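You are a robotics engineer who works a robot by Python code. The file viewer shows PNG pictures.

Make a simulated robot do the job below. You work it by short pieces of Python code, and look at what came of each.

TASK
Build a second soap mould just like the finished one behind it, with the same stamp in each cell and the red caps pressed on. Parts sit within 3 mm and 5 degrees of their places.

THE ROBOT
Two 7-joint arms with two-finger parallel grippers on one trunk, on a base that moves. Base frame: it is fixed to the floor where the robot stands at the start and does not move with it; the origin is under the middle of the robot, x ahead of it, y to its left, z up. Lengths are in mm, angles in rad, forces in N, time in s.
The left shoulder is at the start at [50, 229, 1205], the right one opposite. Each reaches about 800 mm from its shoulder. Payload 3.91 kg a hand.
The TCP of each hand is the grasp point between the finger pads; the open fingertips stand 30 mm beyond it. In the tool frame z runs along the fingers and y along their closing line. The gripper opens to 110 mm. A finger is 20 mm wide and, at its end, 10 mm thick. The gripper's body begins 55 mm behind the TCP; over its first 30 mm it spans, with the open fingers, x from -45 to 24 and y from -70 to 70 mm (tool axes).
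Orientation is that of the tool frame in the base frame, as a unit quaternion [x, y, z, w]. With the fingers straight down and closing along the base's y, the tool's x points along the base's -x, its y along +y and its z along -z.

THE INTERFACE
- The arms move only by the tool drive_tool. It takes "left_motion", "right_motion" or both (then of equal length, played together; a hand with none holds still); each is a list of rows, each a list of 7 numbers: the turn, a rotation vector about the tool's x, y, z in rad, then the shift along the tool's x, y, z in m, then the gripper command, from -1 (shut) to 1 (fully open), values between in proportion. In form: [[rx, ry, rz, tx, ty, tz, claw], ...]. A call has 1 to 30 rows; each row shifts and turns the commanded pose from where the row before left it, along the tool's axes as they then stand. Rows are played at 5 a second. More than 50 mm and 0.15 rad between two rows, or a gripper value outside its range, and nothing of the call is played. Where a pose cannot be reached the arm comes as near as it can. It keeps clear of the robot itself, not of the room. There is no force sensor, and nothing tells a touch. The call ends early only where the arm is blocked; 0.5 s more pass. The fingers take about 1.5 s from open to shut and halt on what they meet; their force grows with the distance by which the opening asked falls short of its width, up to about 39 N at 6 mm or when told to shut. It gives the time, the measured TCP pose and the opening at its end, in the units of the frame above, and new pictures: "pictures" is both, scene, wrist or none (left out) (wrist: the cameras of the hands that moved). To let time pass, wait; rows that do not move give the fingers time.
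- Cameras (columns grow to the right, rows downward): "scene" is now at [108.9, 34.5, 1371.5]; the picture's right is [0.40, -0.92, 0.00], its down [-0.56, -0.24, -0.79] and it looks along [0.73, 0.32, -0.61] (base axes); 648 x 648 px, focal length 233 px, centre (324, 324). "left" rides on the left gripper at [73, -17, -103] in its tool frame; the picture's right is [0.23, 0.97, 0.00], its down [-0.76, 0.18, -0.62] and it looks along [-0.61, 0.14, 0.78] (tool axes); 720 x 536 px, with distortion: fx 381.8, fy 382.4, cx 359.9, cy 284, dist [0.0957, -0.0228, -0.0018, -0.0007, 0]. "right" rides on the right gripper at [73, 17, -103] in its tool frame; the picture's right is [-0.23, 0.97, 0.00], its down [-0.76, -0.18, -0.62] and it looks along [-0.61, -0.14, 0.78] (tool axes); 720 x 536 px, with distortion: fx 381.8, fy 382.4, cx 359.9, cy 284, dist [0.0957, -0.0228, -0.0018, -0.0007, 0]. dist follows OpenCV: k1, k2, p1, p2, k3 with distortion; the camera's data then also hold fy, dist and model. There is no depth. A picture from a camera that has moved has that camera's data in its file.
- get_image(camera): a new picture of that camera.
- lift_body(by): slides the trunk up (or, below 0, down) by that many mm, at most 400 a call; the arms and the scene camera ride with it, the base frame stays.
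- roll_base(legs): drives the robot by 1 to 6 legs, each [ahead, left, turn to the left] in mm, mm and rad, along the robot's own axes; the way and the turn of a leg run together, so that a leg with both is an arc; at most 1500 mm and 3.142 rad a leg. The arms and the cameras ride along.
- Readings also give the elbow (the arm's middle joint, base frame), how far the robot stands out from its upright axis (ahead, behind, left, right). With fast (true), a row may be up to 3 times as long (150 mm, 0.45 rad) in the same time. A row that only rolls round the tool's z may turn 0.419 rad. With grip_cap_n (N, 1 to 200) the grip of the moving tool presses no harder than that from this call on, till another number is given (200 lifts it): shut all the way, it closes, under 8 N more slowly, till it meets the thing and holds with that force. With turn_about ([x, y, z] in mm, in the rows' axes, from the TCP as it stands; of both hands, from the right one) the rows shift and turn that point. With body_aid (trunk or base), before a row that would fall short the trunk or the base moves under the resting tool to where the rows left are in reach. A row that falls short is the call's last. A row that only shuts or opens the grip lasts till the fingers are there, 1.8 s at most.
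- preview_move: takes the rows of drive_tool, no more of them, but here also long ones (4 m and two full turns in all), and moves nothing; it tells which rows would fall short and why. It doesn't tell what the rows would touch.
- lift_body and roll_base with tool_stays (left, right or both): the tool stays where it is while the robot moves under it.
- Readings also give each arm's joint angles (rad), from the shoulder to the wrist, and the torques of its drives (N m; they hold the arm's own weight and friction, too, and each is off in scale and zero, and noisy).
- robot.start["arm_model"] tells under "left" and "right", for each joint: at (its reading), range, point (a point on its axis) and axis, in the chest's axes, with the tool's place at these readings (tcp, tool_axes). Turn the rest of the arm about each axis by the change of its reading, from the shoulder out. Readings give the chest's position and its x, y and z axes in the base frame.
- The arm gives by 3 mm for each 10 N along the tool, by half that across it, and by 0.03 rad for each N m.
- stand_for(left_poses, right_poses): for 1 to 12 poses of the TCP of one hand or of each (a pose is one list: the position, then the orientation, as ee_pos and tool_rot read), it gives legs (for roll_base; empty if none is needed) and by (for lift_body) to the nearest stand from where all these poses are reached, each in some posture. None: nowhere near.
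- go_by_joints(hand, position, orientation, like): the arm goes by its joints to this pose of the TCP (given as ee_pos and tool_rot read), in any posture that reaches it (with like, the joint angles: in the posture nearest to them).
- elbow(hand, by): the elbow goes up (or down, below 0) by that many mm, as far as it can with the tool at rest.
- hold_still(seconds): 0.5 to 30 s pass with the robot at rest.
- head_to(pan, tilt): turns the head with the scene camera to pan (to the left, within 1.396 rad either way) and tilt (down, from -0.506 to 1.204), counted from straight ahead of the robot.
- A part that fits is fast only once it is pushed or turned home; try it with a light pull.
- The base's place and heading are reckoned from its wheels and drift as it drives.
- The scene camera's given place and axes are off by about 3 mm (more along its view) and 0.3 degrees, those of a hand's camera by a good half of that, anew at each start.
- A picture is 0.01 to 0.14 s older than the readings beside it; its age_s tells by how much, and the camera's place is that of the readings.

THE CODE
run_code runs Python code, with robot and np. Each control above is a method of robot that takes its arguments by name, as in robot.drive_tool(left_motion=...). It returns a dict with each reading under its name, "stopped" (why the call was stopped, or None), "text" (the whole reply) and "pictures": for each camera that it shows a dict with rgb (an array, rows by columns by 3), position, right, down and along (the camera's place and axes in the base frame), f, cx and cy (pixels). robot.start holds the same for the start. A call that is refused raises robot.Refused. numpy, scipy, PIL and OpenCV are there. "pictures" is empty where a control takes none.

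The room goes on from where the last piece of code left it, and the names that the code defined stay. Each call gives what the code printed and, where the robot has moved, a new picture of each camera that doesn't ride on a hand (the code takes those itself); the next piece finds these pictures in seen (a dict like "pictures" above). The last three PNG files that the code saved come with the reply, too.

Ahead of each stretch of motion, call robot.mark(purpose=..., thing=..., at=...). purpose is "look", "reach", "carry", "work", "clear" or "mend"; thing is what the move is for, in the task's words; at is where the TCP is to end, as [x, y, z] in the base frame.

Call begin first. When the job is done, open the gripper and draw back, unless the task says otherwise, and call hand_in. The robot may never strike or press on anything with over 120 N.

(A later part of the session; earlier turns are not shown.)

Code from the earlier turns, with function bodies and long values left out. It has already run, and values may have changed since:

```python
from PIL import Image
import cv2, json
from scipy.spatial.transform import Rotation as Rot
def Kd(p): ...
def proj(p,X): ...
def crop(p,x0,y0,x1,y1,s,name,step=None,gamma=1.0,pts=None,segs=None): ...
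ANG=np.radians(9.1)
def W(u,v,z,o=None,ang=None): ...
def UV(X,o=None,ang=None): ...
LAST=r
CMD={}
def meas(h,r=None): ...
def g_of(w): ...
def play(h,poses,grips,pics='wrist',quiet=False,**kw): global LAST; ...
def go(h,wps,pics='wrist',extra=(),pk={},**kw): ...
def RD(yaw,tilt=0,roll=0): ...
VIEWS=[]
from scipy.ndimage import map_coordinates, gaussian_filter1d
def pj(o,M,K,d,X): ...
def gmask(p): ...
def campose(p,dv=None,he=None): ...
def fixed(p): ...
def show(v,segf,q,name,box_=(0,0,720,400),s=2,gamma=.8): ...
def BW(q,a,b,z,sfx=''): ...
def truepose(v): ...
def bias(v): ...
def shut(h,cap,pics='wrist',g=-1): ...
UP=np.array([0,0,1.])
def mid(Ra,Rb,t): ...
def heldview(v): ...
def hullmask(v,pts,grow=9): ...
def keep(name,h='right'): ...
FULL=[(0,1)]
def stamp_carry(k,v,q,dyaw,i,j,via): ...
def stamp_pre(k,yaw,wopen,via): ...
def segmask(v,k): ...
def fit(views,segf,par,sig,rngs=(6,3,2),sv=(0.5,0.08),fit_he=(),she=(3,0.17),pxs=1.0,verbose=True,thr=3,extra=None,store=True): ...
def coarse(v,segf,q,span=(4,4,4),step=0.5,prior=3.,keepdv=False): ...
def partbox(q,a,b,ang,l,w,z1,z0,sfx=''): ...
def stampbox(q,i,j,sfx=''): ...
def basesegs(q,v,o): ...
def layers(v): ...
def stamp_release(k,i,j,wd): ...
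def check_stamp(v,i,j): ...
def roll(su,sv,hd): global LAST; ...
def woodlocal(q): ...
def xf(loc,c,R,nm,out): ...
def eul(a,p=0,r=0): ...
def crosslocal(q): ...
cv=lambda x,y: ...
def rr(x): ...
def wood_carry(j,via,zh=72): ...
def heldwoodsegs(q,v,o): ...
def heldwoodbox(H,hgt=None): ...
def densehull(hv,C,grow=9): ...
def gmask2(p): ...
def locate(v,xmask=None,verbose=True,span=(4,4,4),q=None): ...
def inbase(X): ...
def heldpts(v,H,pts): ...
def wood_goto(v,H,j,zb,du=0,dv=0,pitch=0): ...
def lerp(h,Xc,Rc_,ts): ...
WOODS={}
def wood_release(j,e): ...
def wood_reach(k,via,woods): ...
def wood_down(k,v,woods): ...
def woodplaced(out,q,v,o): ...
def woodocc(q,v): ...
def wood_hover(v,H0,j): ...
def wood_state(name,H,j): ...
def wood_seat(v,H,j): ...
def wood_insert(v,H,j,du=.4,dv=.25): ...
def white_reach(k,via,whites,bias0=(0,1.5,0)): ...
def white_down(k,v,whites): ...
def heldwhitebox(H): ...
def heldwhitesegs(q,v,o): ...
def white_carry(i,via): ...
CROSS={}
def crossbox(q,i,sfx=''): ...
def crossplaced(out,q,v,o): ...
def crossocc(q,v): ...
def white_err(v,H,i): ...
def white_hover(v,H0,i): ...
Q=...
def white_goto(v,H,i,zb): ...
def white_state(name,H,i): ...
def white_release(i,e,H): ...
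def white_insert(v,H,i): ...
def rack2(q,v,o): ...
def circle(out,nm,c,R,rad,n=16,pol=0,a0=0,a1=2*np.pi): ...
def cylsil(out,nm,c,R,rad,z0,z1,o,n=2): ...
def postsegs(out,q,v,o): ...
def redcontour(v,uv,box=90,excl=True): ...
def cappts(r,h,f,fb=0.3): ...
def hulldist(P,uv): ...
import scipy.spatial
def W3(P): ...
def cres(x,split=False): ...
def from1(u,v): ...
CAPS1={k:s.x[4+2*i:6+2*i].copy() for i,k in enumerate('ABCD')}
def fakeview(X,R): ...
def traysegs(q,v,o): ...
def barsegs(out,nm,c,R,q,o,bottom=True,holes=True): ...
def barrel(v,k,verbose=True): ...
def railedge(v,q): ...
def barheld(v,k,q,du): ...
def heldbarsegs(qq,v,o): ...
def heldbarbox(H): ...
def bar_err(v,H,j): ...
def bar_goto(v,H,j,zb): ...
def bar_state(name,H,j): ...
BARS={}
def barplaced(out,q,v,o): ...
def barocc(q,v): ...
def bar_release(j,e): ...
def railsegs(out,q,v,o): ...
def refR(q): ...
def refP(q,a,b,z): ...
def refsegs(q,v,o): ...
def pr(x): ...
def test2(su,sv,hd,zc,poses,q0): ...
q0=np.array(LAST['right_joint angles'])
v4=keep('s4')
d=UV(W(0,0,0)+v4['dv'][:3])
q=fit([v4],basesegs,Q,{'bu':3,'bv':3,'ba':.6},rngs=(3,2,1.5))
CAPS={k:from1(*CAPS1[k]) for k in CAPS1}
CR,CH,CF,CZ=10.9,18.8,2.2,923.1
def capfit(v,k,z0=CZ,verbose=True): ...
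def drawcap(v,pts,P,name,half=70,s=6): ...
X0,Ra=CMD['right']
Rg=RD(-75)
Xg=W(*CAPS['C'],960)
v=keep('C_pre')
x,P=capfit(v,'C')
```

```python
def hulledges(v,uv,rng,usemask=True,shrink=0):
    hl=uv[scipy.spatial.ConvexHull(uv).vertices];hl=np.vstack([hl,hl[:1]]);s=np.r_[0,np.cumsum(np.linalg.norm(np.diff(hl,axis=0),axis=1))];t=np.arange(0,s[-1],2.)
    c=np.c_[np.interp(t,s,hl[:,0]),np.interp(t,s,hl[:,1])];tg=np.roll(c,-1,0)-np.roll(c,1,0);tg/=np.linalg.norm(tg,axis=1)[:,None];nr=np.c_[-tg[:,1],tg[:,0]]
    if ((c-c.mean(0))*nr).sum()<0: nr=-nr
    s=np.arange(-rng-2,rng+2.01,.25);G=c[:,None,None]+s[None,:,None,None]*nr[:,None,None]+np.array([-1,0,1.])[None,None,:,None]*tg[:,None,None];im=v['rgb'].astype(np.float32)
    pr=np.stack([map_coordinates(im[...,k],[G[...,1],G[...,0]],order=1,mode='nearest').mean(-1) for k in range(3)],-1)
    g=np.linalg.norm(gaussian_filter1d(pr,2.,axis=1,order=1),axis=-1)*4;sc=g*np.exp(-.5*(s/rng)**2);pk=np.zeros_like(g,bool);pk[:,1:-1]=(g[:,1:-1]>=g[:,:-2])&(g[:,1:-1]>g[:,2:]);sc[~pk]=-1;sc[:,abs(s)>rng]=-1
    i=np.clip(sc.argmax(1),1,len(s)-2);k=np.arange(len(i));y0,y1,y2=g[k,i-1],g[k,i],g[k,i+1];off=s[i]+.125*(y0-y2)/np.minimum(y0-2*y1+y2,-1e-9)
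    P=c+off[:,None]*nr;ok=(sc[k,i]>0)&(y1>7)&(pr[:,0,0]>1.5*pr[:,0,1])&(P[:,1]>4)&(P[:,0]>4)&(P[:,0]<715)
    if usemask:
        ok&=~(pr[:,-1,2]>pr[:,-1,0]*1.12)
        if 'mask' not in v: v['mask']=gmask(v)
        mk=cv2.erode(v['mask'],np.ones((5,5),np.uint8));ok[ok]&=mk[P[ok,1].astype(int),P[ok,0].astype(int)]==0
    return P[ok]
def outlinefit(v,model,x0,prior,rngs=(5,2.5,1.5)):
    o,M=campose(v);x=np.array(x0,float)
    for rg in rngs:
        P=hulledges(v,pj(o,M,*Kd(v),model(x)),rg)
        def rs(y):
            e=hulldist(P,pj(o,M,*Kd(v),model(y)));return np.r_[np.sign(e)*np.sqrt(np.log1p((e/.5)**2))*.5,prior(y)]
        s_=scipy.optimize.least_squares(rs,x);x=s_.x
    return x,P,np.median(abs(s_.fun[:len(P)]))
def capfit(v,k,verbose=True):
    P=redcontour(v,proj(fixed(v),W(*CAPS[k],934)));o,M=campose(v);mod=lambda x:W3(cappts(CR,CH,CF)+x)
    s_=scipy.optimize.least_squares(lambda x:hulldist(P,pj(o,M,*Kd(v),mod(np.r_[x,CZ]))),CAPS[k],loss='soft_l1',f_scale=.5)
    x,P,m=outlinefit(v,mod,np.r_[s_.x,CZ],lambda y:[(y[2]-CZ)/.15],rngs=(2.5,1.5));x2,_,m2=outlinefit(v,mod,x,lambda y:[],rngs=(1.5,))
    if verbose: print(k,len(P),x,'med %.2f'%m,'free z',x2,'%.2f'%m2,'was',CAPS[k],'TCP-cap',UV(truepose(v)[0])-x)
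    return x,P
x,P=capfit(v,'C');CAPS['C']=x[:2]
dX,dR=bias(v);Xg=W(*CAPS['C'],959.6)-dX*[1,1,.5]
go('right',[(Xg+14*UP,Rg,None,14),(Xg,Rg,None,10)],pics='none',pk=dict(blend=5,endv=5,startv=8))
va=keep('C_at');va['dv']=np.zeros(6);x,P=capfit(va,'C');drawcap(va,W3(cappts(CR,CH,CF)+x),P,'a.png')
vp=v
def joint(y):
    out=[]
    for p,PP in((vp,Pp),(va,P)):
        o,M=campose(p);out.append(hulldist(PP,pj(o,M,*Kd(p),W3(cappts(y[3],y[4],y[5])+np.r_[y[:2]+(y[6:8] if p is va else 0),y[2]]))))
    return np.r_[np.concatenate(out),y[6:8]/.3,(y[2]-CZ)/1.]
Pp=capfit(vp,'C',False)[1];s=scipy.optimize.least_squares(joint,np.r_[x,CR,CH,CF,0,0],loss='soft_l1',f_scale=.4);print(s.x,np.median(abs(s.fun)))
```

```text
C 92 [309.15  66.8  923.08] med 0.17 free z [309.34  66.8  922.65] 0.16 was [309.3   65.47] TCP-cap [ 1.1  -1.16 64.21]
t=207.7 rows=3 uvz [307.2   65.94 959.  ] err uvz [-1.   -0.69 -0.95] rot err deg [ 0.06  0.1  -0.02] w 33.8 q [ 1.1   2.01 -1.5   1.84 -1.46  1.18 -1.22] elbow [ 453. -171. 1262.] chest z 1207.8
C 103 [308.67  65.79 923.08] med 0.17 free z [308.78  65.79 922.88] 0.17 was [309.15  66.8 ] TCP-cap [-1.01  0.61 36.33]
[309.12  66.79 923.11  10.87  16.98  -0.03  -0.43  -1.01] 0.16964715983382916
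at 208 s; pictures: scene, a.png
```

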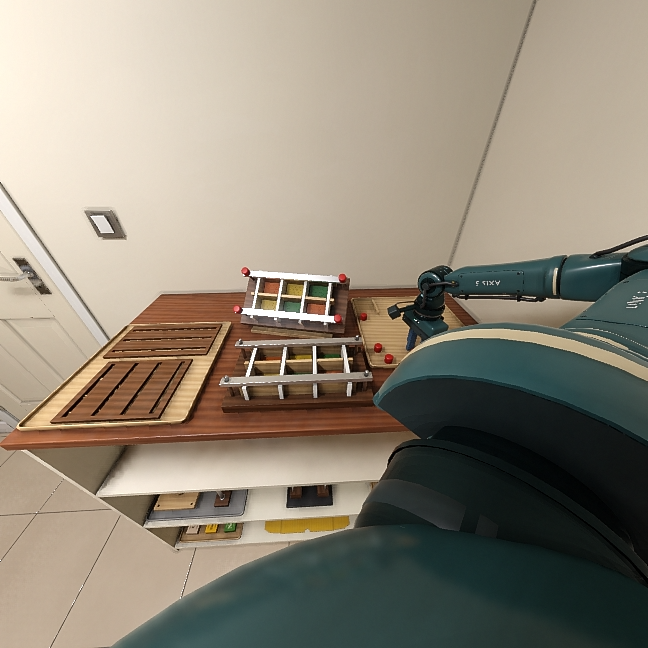

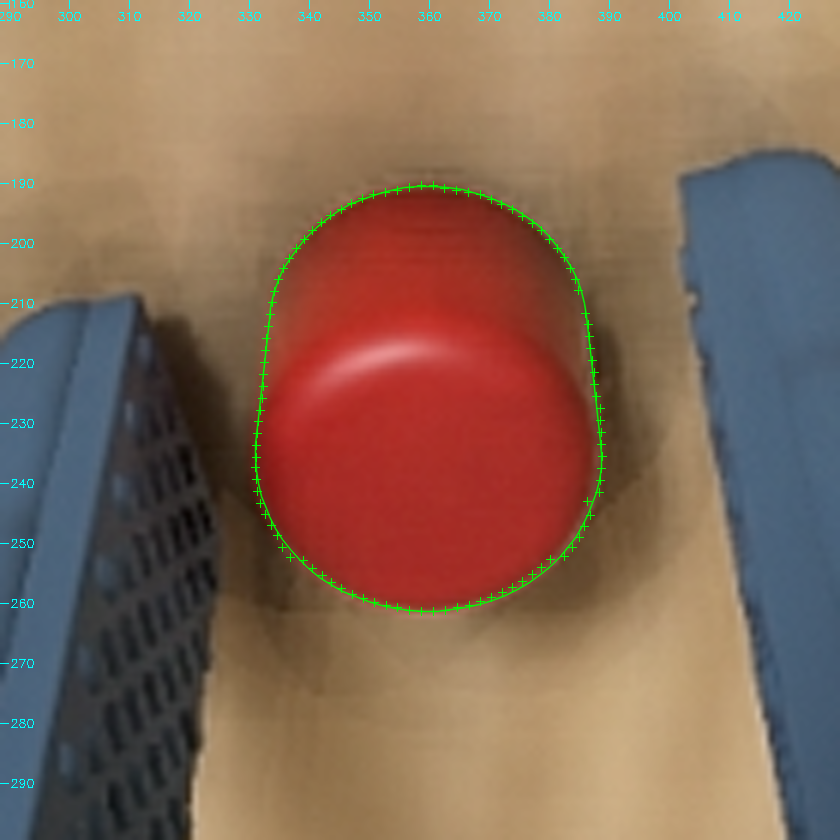

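```python
Bm=Rot.from_euler('z',ANG-np.pi/2)
def cap_grasp(k,va,x):
    r=shut('right',200,'none');assert 18<r['right_width']<23
    X,R=truepose(va);Mx=Bm.inv()*RD(0)*R.inv()*Bm;c=Mx.apply(x-UV(X))
    v=keep(k+'_grip');hv=heldview(v);G=Mx.as_matrix();up=G[:,2]
    y,P,m=outlinefit(hv,lambda y:W3(cappts(CR,CH,CF)@G.T+y),[.1,c[1],c[2]],lambda y:[(y-c)@up/.15],rngs=(3,1.5))
    print('held',y,'before closing',c,'n',len(P),'med %.2f'%m);drawcap(hv,W3(cappts(CR,CH,CF)@G.T+y),P,'a.png')
    return dict(c=y,G=G)
def cap_held(v,HC):
    hv=heldview(v);G=HC['G'];up=G[:,2]
    y,P,m=outlinefit(hv,lambda y:W3(cappts(CR,CH,CF)@G.T+y),HC['c'],lambda y:[(y-HC['c'])@up/.3],rngs=(4,2,1.5))
    y2,P2,m2=outlinefit(hv,lambda y:W3(cappts(CR,CH,CF)@G.T+HC['c']+y[0]*up),[0.],lambda y:[],rngs=(6,3,1.5))
    print('held moved',y-HC['c'],'med %.2f'%m,'n',len(P),'| if only along its axis',y2.round(2),'med %.2f'%m2);drawcap(hv,W3(cappts(CR,CH,CF)@G.T+y),P,'a.png');return y,y2[0],hv
def cap_err(v,HC,i,j):
    X,R=truepose(v);Mw=R*RD(0).inv();b=X+Mw.apply(W(*HC['c'])-W(0,0,0));ax=(Bm.inv()*Mw*Bm).apply(HC['G'][:,2])
    e=inbase(b)-[i*147.2,j*60,0];print('cap bottom rel post',e,'lean deg',np.degrees(ax[:2]));return e
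def cap_goto(v,HC,i,j,zb,gain=.6):
    dX,dR=bias(v);X,R=truepose(v);Mw=R*RD(0).inv();ax=Mw.apply(Bm.apply(HC['G'][:,2]))
    Rt=Rot.from_rotvec(gain*np.cross(ax,UP))*R;off=(Rt*RD(0).inv()).apply(W(*HC['c'])-W(0,0,0))
    Xc=BW(Q,i*147.2,j*60,zb)-off-dX;Rc_=dR.inv()*Rt;print('corr',UV(Xc)-UV(CMD['right'][0]),np.degrees((Rc_*CMD['right'][1].inv()).as_rotvec()));return Xc,Rc_
CAPPED=[]
def cap_view(name,HC,i,j,post=False,span=(4,4,4)):
    v=keep(name);v['woods_in']=list(WOODS);v['cross_in']=list(CROSS);v['bars_in']=list(BARS);v['posts']=[(i,j)] if post else [];v['postlow']={(a,b):51 for a in(-1,1) for b in(-1,1)}
    y,s_,hv=cap_held(v,HC);m=hullmask(hv,W3(cappts(CR,CH,CF)@HC['G'].T+y),5)
    for a,b in CAPPED: m=m|hullmask(v,W3(cappts(CR+1,CH,CF)+UV(BW(Q,a*147.2,b*60,50))),7) if np.linalg.norm(v['position']-BW(Q,a*147.2,b*60,50))<260 and (BW(Q,a*147.2,b*60,50)-v['position'])@v['along']>60 else m
    locate(v,m,span=span);show(v,basesegs,Q,'b.png');e=cap_err(v,HC,i,j)
    print('lag',UV(meas('right')[0])-UV(CMD['right'][0]),'tq',LAST['right_joint torques']);return v,e
def cap_carry(HC,i,j,via,Rp,BI=(0,0,0)):
    X0,Ra=CMD['right'];Xp=BW(Q,i*147.2,j*60,50)-(Rp*RD(0).inv()).apply(W(*HC['c'])-W(0,0,0))-(W(*BI)-W(0,0,0))
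    robot.mark(purpose='carry',thing='red cap',at=Xp.tolist())
    n=len(via);wp=[(X0+70*UP,Ra,None)]+[(W(*p),mid(Ra,Rp,(k+1)/(n+.5)),None) for k,p in enumerate(via)];dv_=Xp-wp[-1][0];dv_[2]=0;dv_/=np.linalg.norm(dv_)
    go('right',wp+[(Xp+42*UP-18*dv_,Rp,None),(Xp+20*UP,Rp,None,16)],pics='none',pk=dict(blend=30,endv=5,startv=8))
HC=cap_grasp('C',va,x)
cap_carry(HC,-1,-1,[(215,35,1070)],RD(-75),BI=(0,0,-1))
v,e=cap_view('C_hov',HC,-1,-1)
```

```text
t=208.5 rows=1 uvz [307.16  65.75 959.  ] err uvz [-1.03 -0.89 -0.95] rot err deg [ 0.06  0.1  -0.02] w 20.5 q [ 1.1   2.01 -1.49  1.84 -1.46  1.18 -1.22] elbow [ 453. -171. 1262.] chest z 1207.8
held [  0.19   1.4  -36.36] before closing [  0.86   0.9  -36.33] n 48 med 0.25
t=212.3 rows=17 uvz [-152.49  -63.68 1051.2 ] err uvz [-1.39  0.01  1.44] rot err deg [ 0.16  0.03 -0.02] w 20.5 q [ 1.48  0.73 -1.34  1.78 -1.61  1.74  0.01] elbow [ 137.   -2. 1190.] chest z 1207.6
held moved [ 0.03 -0.02  0.05] med 0.12 n 48 | if only along its axis [0.04] med 0.14
C_hov score 0.82 n 300 med 0.26 dv [-1.75 -0.64  0.21  0.28  0.09  0.14] bias [-0.28 -1.83  1.09] [0.45 0.12 0.07]
cap bottom rel post [-0.58 -1.85 72.08] lean deg [0.34 0.03]
lag [-1.39  0.01  1.44] tq [10.97, -2.14, 6.2, 1.22, 0.02, 0.22, -0.05]
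at 212 s; pictures: scene, a.png, b.png
```

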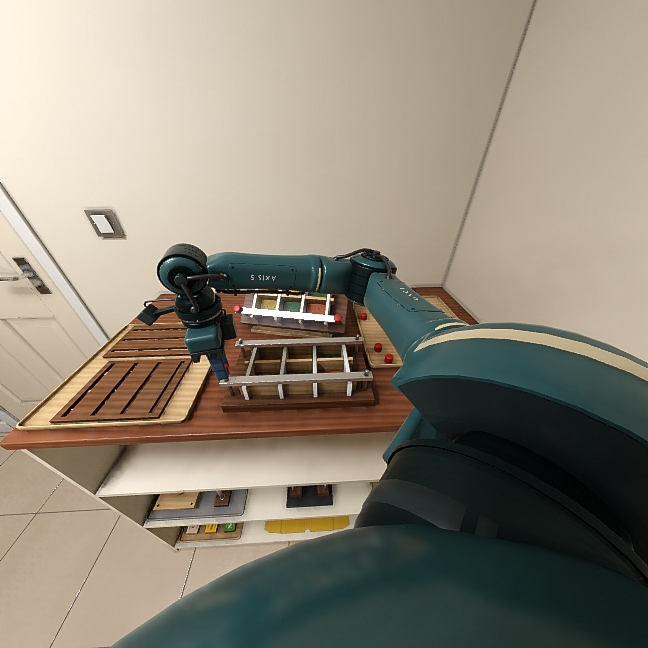

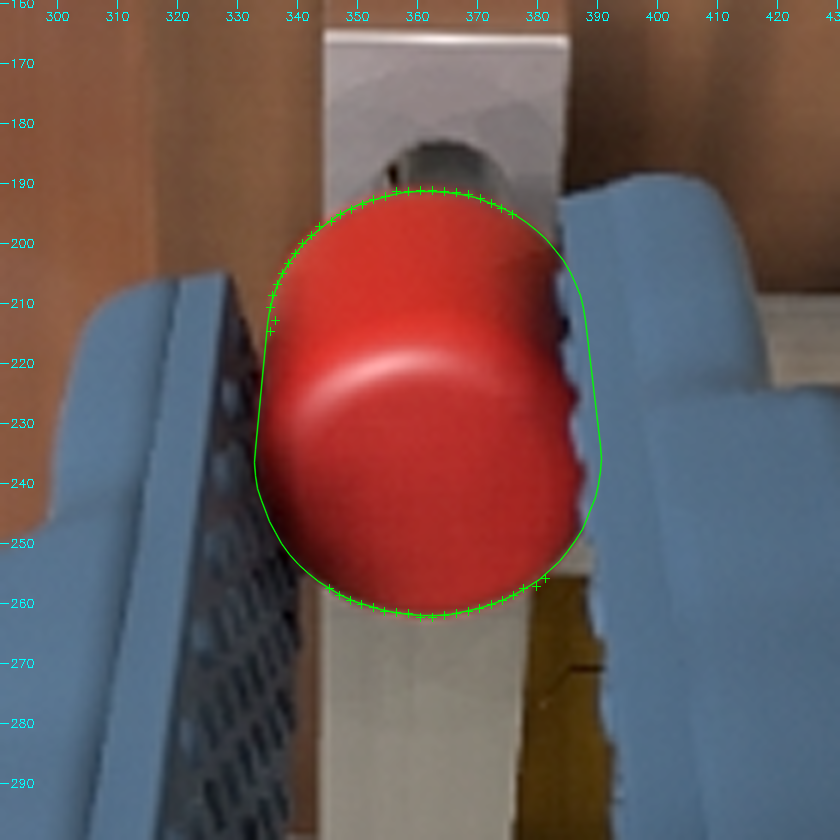

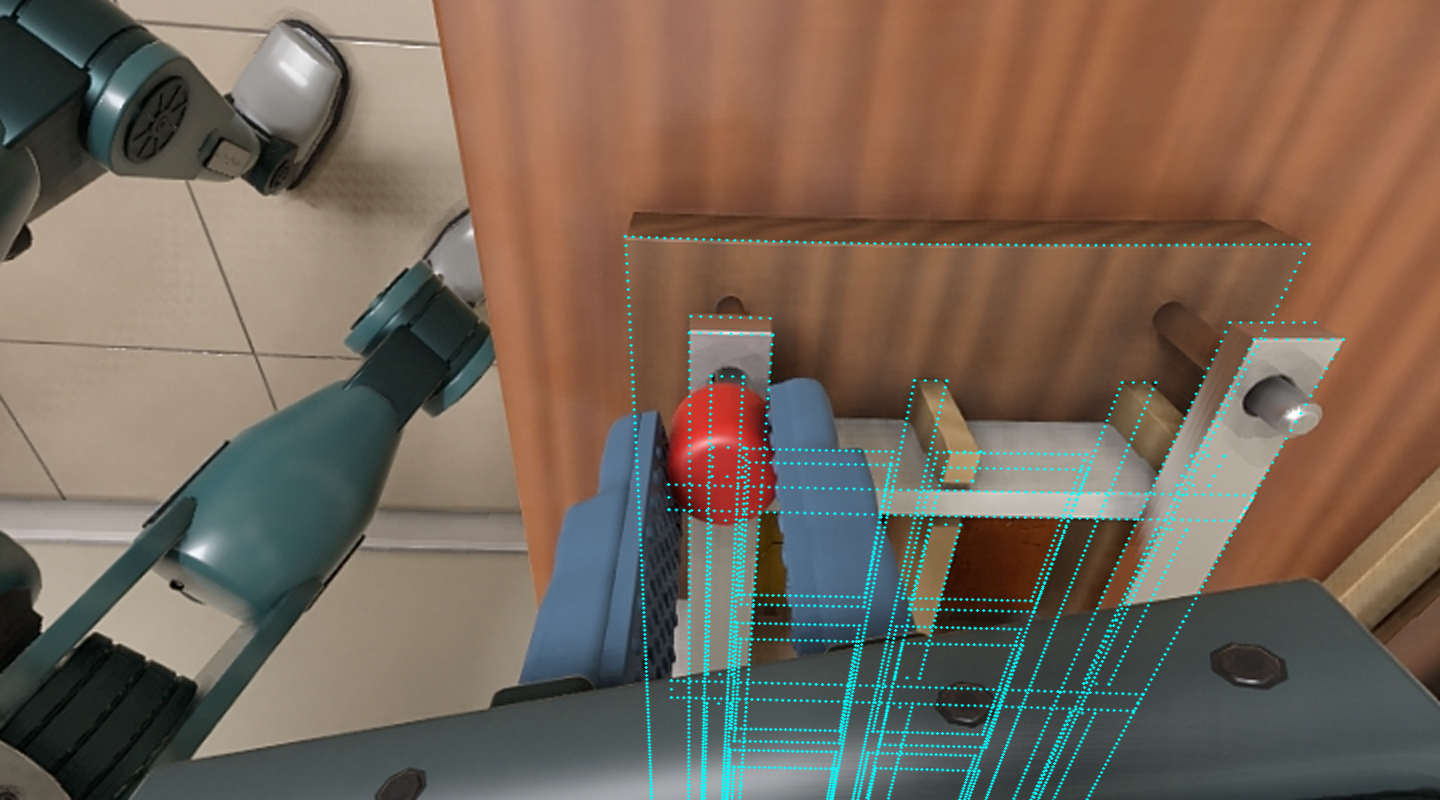

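```python
Xc,Rc_=cap_goto(v,HC,-1,-1,64.5)
play('right',[(Xc+3*UP,Rc_),(Xc,Rc_)],[-1]*2,'none',quiet=True)
v,e=cap_view('C_a',HC,-1,-1)
```

```text
corr [ 0.44  1.84 -7.58] [-0.2  -0.05 -0.  ]
held moved [ 0.07  0.02 -0.01] med 0.09 n 47 | if only along its axis [0.04] med 0.08
C_a score 0.81 n 282 med 0.25 dv [-0.37 -1.16 -0.17  0.27  0.08  0.04] bias [ 0.2  -0.52  0.87] [0.64 0.24 0.02]
cap bottom rel post [ 0.35  1.25 64.28] lean deg [0.34 0.1 ]
lag [-1.43  0.63  1.31] tq [12.13, -2.31, 5.69, 1.22, -0.02, 0.23, 0.09]
at 213 s; pictures: scene, a.png, b.png
```

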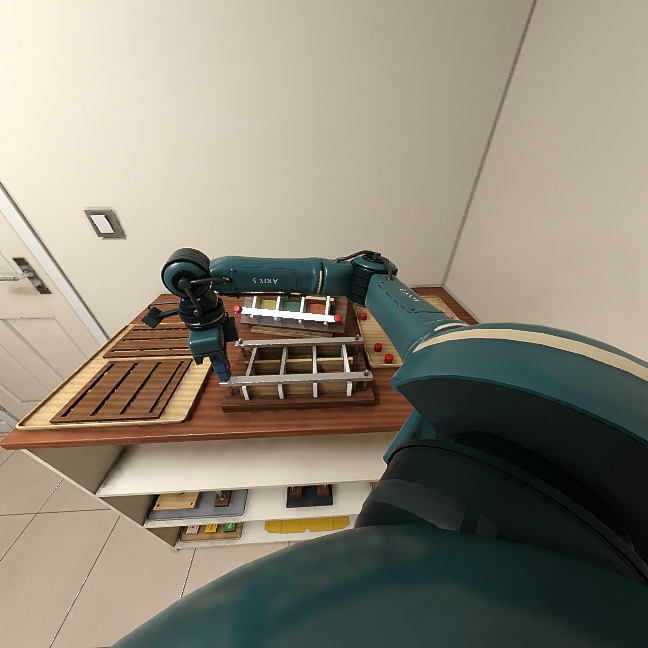

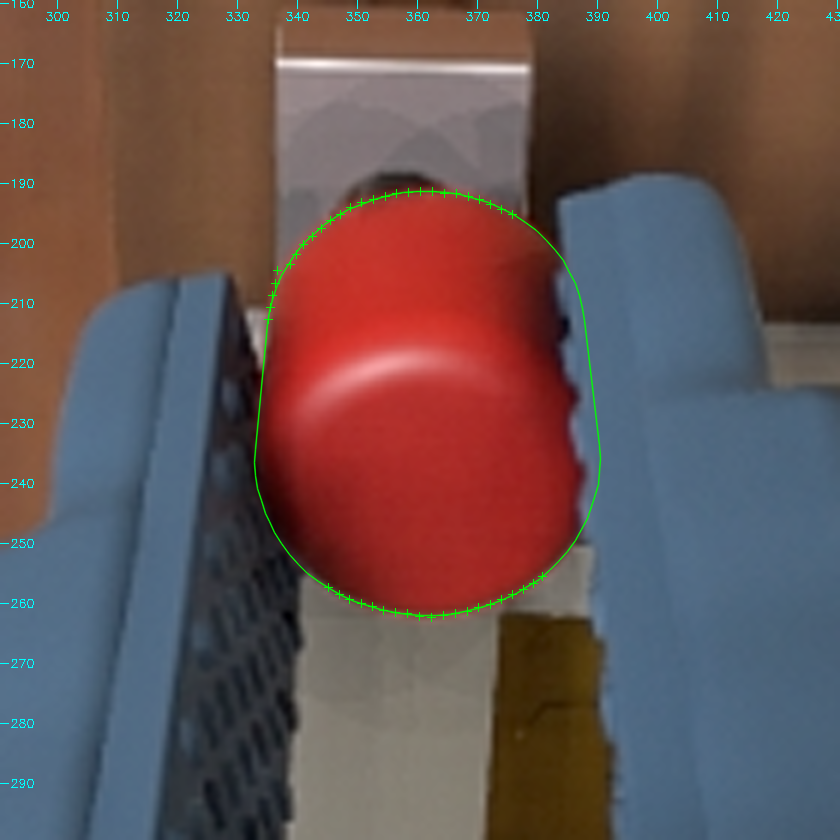

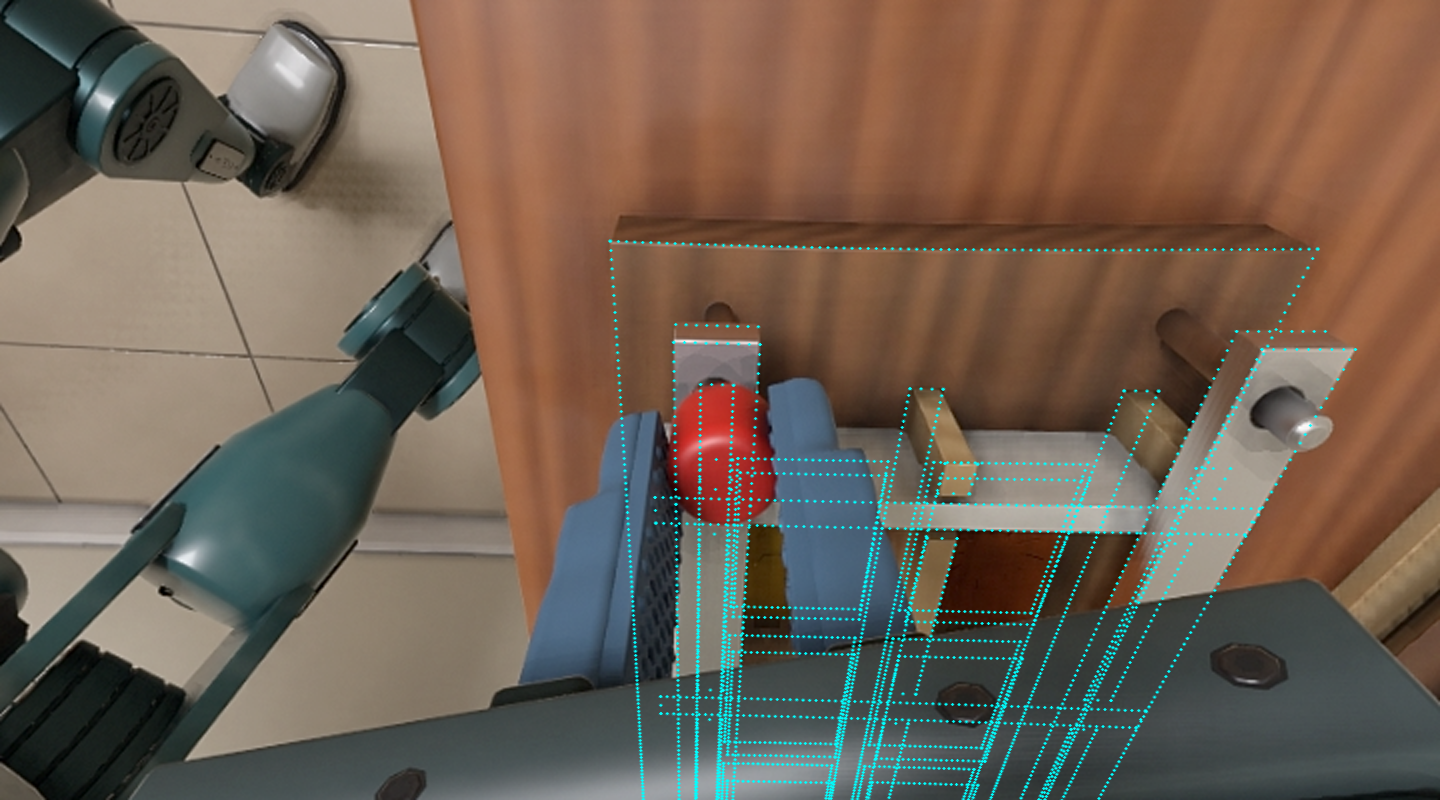

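```python
Xc,Rc_=cap_goto(v,HC,-1,-1,53,gain=0);Xc=Xc+W(.25*e[0],.25*e[1],0)-W(0,0,0)
robot.mark(purpose='work',thing='red cap',at=(Xc-3*UP).tolist())
play('right',[(Xc+z*UP,Rc_) for z in(10,7,3.5,0)],[-1]*4,'none',quiet=True)
v,e=cap_view('C_b',HC,-1,-1)
```

```text
corr [ -0.35  -1.25 -11.28] [ 0.  0. -0.]
held moved [ 0.01  0.01 -0.05] med 0.11 n 48 | if only along its axis [-0.04] med 0.11
C_b score 0.81 n 262 med 0.25 dv [-2.36 -0.89  0.22  0.19  0.1   0.14] bias [-0.16 -1.37  2.03] [0.69 0.07 0.07]
cap bottom rel post [-0.29 -0.42 54.16] lean deg [ 0.36 -0.07]
lag [-1.14  1.77  1.  ] tq [11.77, -1.94, 6.06, 2.1, 0.37, 0.1, 0.06]
at 214 s; pictures: scene, a.png, b.png
```

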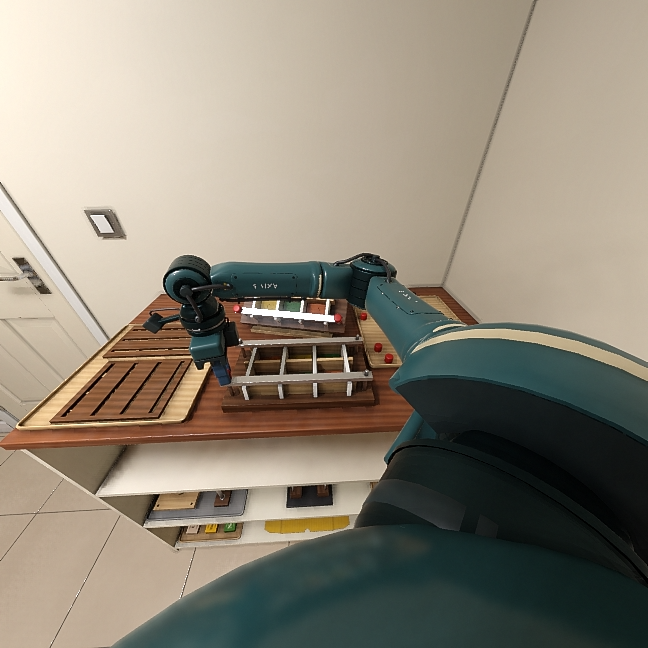

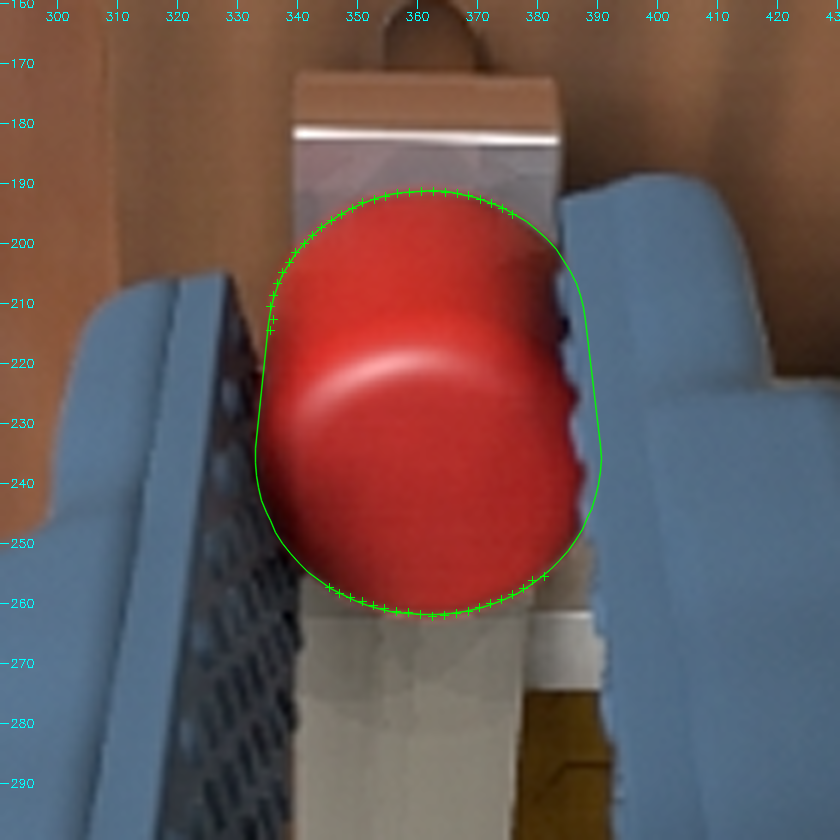

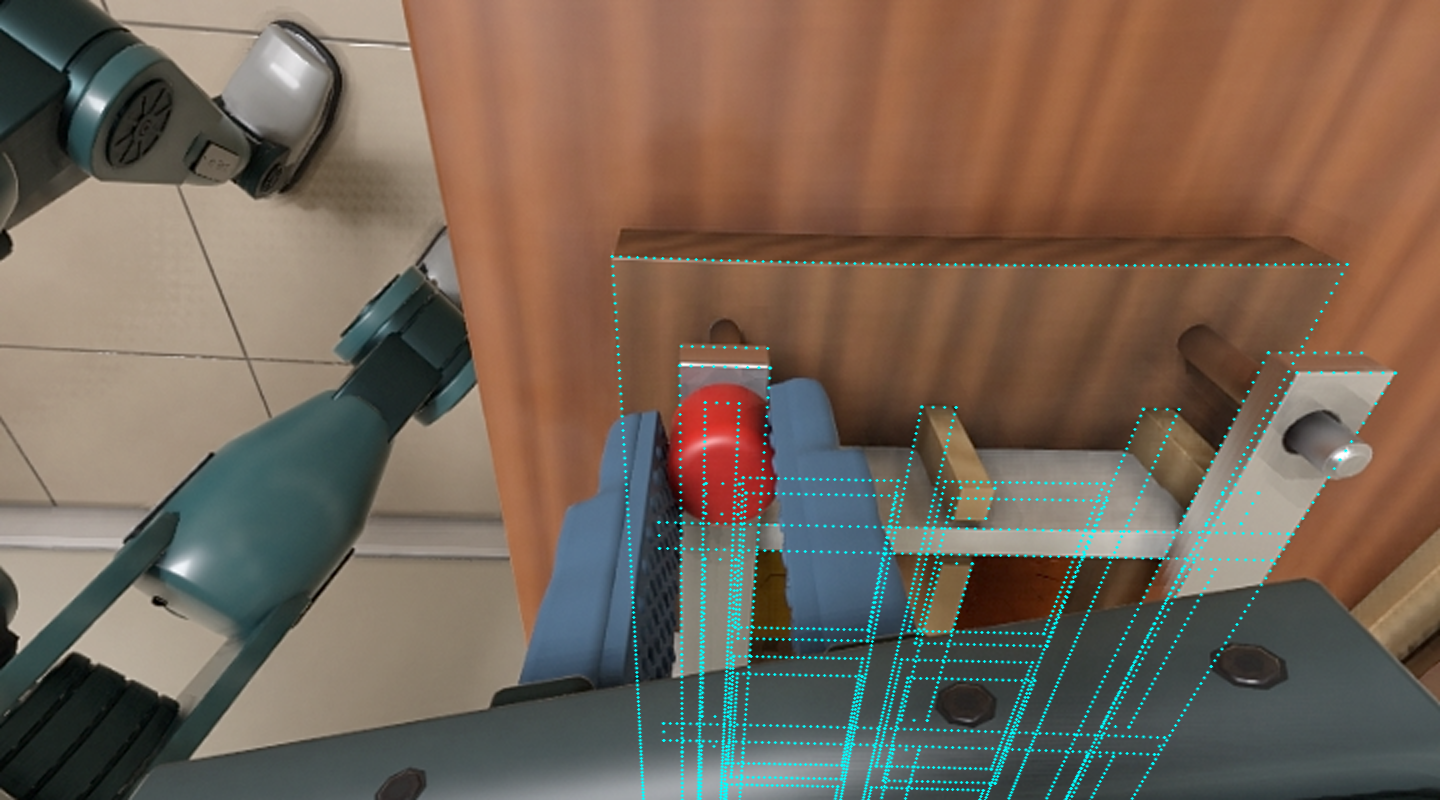

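```python
sc0=robot.get_image(camera='scene')['pictures']['scene']
X0,Ra=CMD['right']
play('right',[(X0-z*UP,Ra) for z in(2.5,5,6.5)],[-1]*3,'none',quiet=True)
v,e=cap_view('C_c',HC,-1,-1)
sc=robot.get_image(camera='scene')['pictures']['scene']
im=np.vstack([cv2.resize(s_['rgb'][355:415,205:385],None,fx=8,fy=8,interpolation=cv2.INTER_CUBIC) for s_ in(sc0,sc)]);Image.fromarray(im).save('c.png')
```

```text
held moved [-0.02  0.02 -0.08] med 0.13 n 48 | if only along its axis [-0.06] med 0.14
C_c score 0.8 n 255 med 0.24 dv [-1.92 -1.15 -0.17  0.31  0.1   0.05] bias [ 0.16 -1.48  5.92] [0.77 0.1  0.01]
cap bottom rel post [-0.01 -0.55 51.54] lean deg [ 0.44 -0.06]
lag [-0.86  0.4   5.6 ] tq [8.78, -2.59, 2.97, 1.74, 0.39, 0.48, 0.03]
at 215 s; pictures: scene, a.png, b.png, c.png
```

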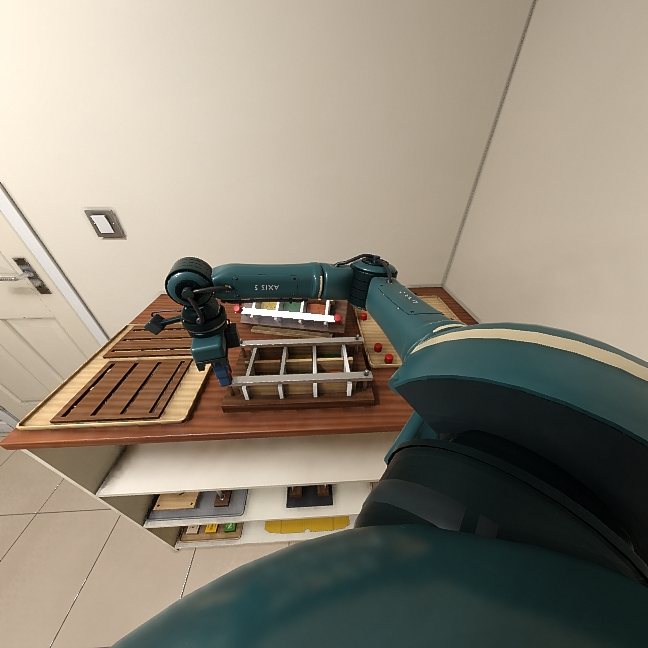

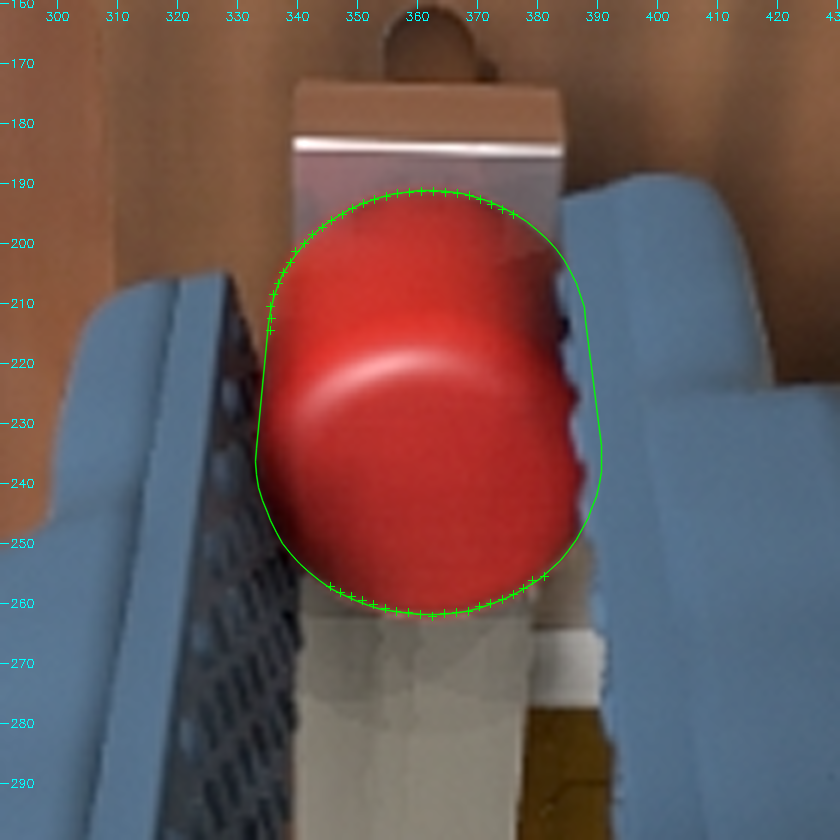

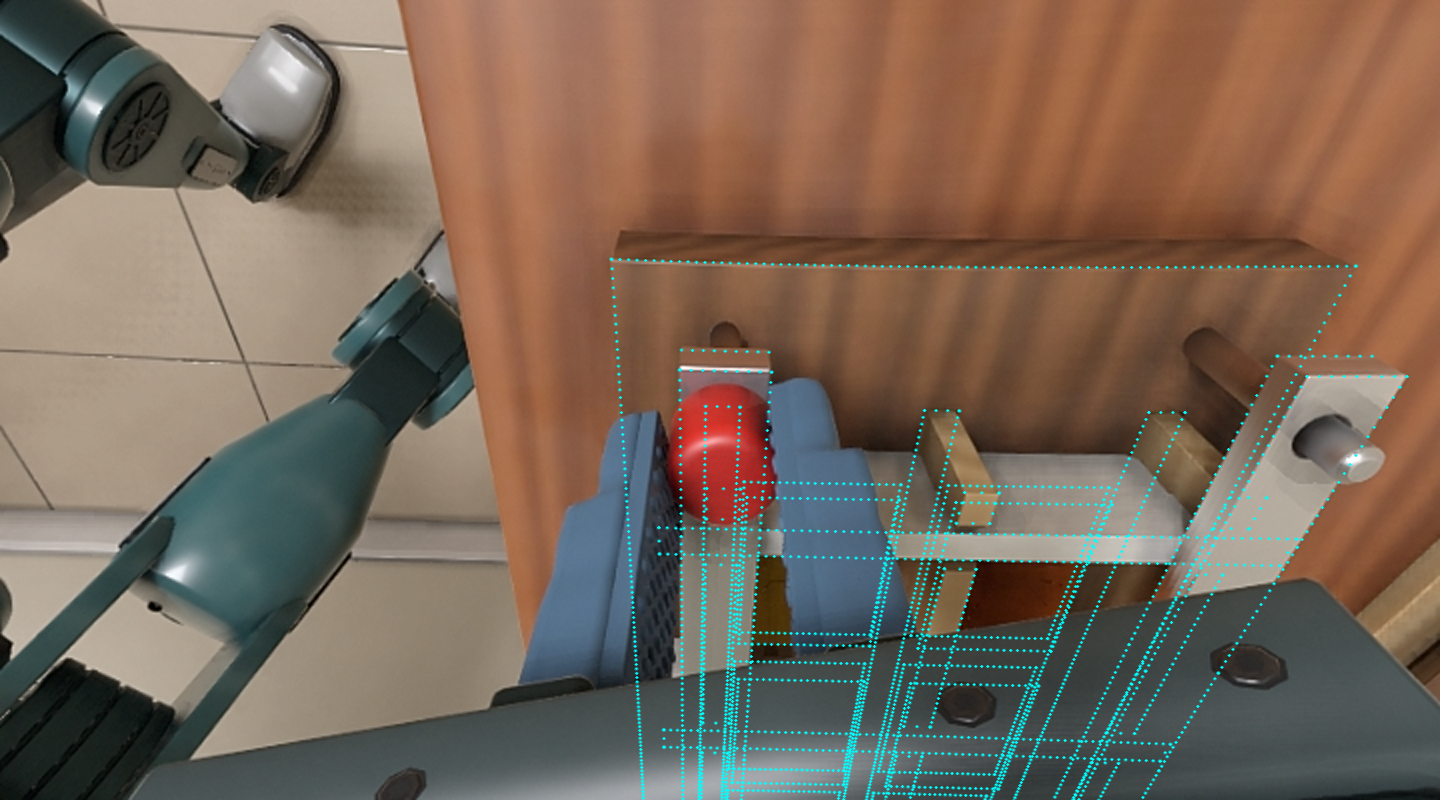

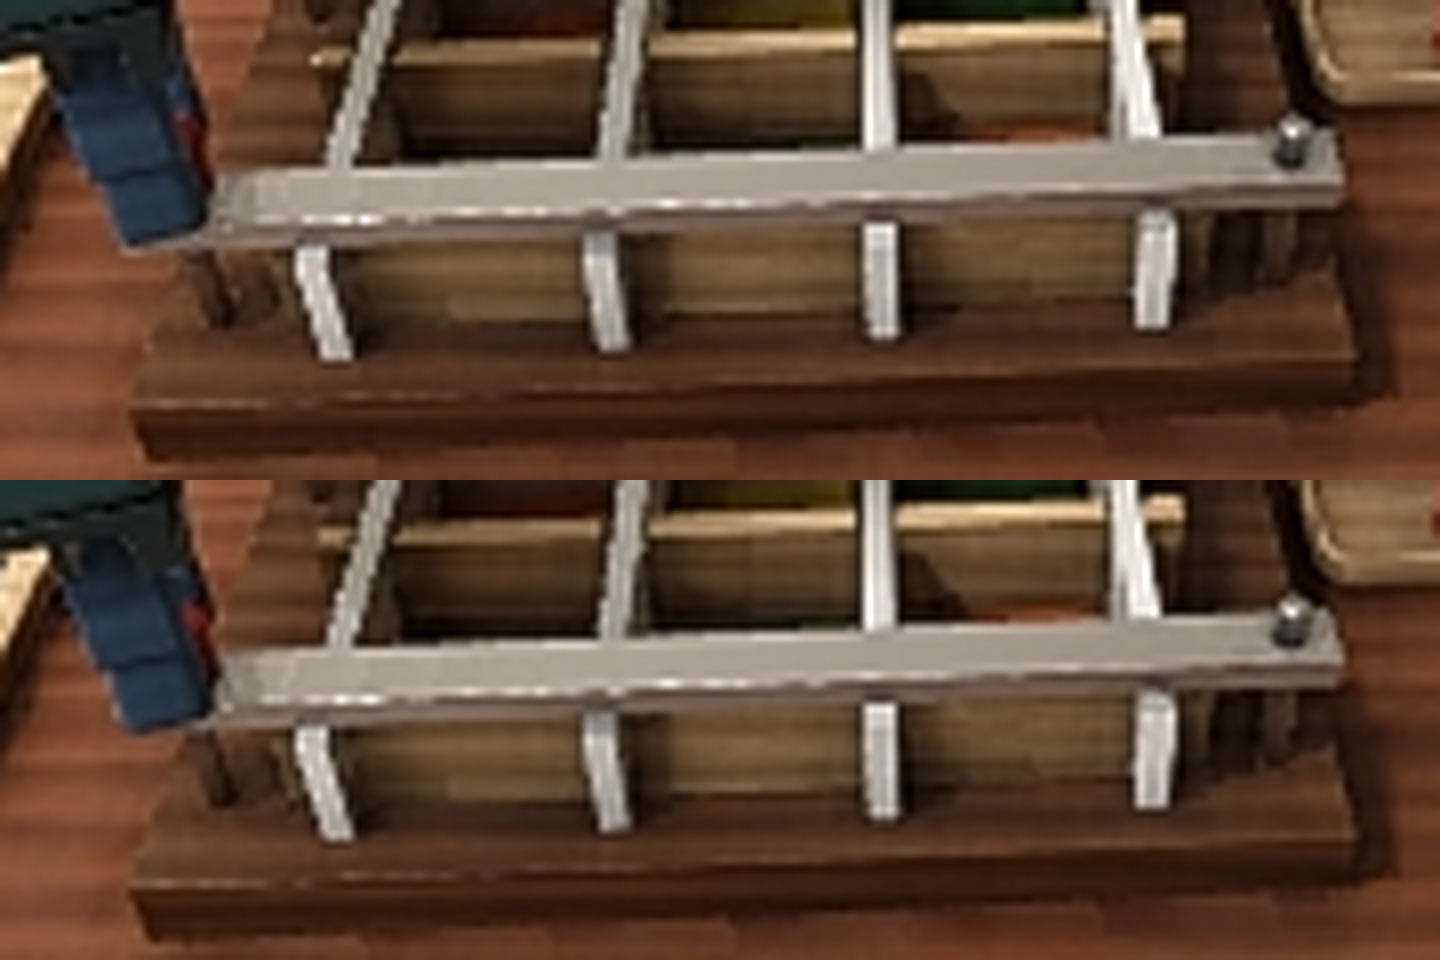

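```python
X0,Ra=CMD['right']
play('right',[(X0-z*UP,Ra) for z in(3,5.5)],[-1]*2,'none',quiet=True)
v,e=cap_view('C_d',HC,-1,-1)
sc=robot.get_image(camera='scene')['pictures']['scene']
im=np.vstack([cv2.resize(s_['rgb'][355:415,205:385],None,fx=8,fy=8,interpolation=cv2.INTER_CUBIC) for s_ in(sc0,sc)]);Image.fromarray(im).save('b.png')
```

```text
held moved [ 0.    0.03 -0.09] med 0.13 n 48 | if only along its axis [-0.05] med 0.14
C_d score 0.8 n 258 med 0.20 dv [-1.84 -1.23 -0.22  0.23  0.08  0.12] bias [ 0.21 -1.47 11.28] [ 0.75  0.01 -0.03]
cap bottom rel post [ 0.05 -0.48 51.41] lean deg [ 0.41 -0.15]
lag [-0.86  0.4  11.1 ] tq [3.39, -2.63, 0.23, 1.31, 0.28, 0.11, -0.01]
at 216 s; pictures: scene, a.png, b.png
```

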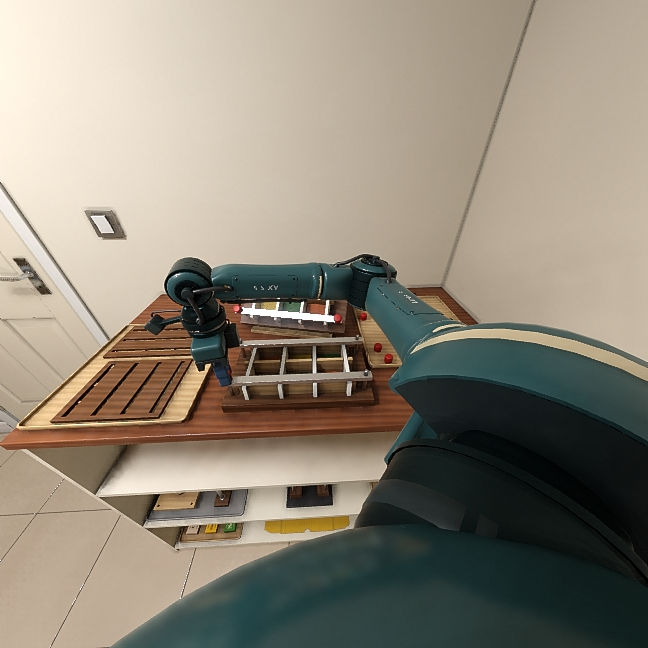

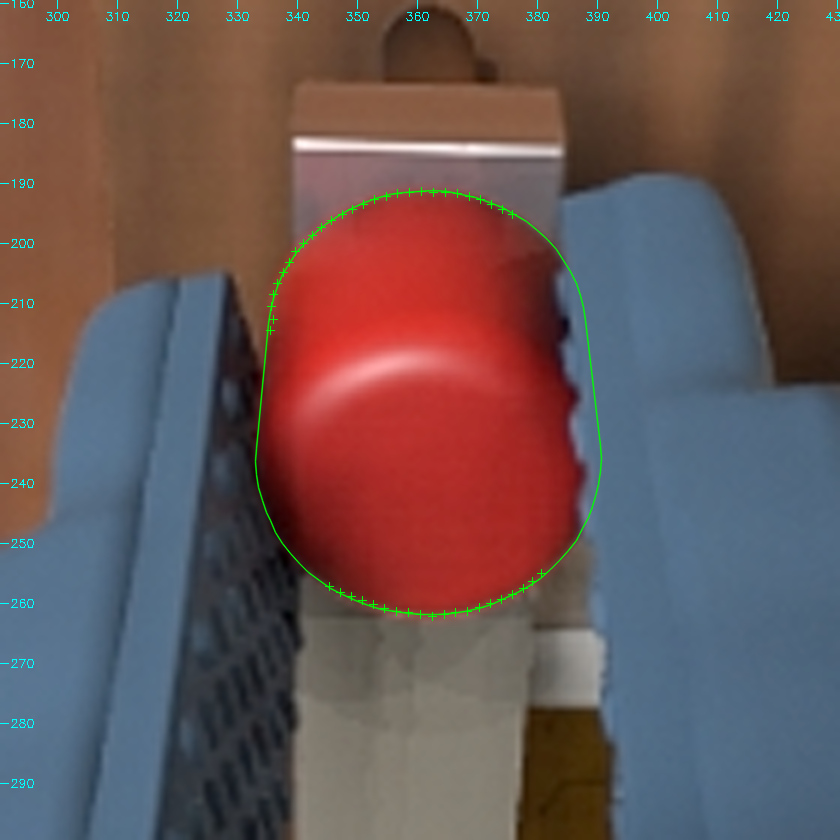

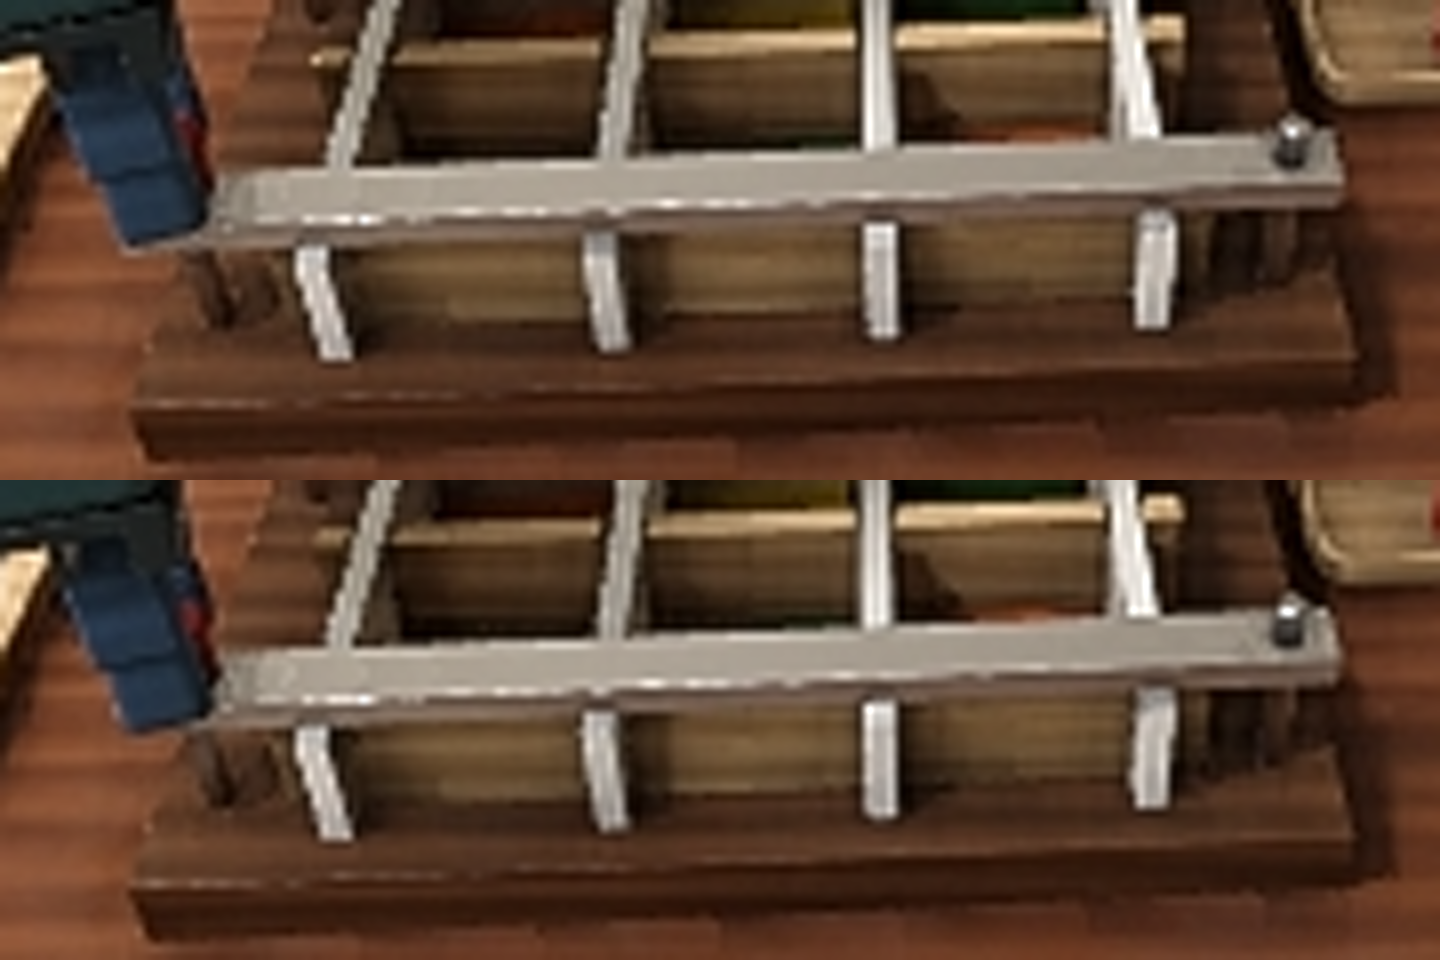

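```python
X0,Ra=CMD['right']
play('right',[(X0+z*UP,Ra) for z in(6,9.5,12,14)],[-1]*4,'none',grip_cap_n=2)
v,e=cap_view('C_pull',HC,-1,-1)
```

```text
t=216.7 rows=4 uvz [-150.56  -61.76 1030.3 ] err uvz [ 0.36  1.02 -2.6 ] rot err deg [-0.02 -0.08 -0.27] w 21.0 q [ 1.45  0.74 -1.36  1.78 -1.64  1.72  0.01] elbow [ 142.   -4. 1177.] chest z 1205.3
held moved [ 0.05 -0.75 -0.04] med 0.08 n 51 | if only along its axis [-1.31] med 0.34
C_pull score 0.82 n 266 med 0.24 dv [-1.65 -0.47 -0.27  0.28  0.09 -0.01] bias [ 0.53 -0.75 -1.98] [ 0.3  -0.05 -0.23]
cap bottom rel post [ 0.66  0.22 52.15] lean deg [-0.04 -0.13]
lag [ 0.36  1.02 -2.6 ] tq [14.23, -1.92, 7.83, 1.96, 0.38, 0.23, 0.03]
at 217 s; pictures: scene, a.png, b.png
```

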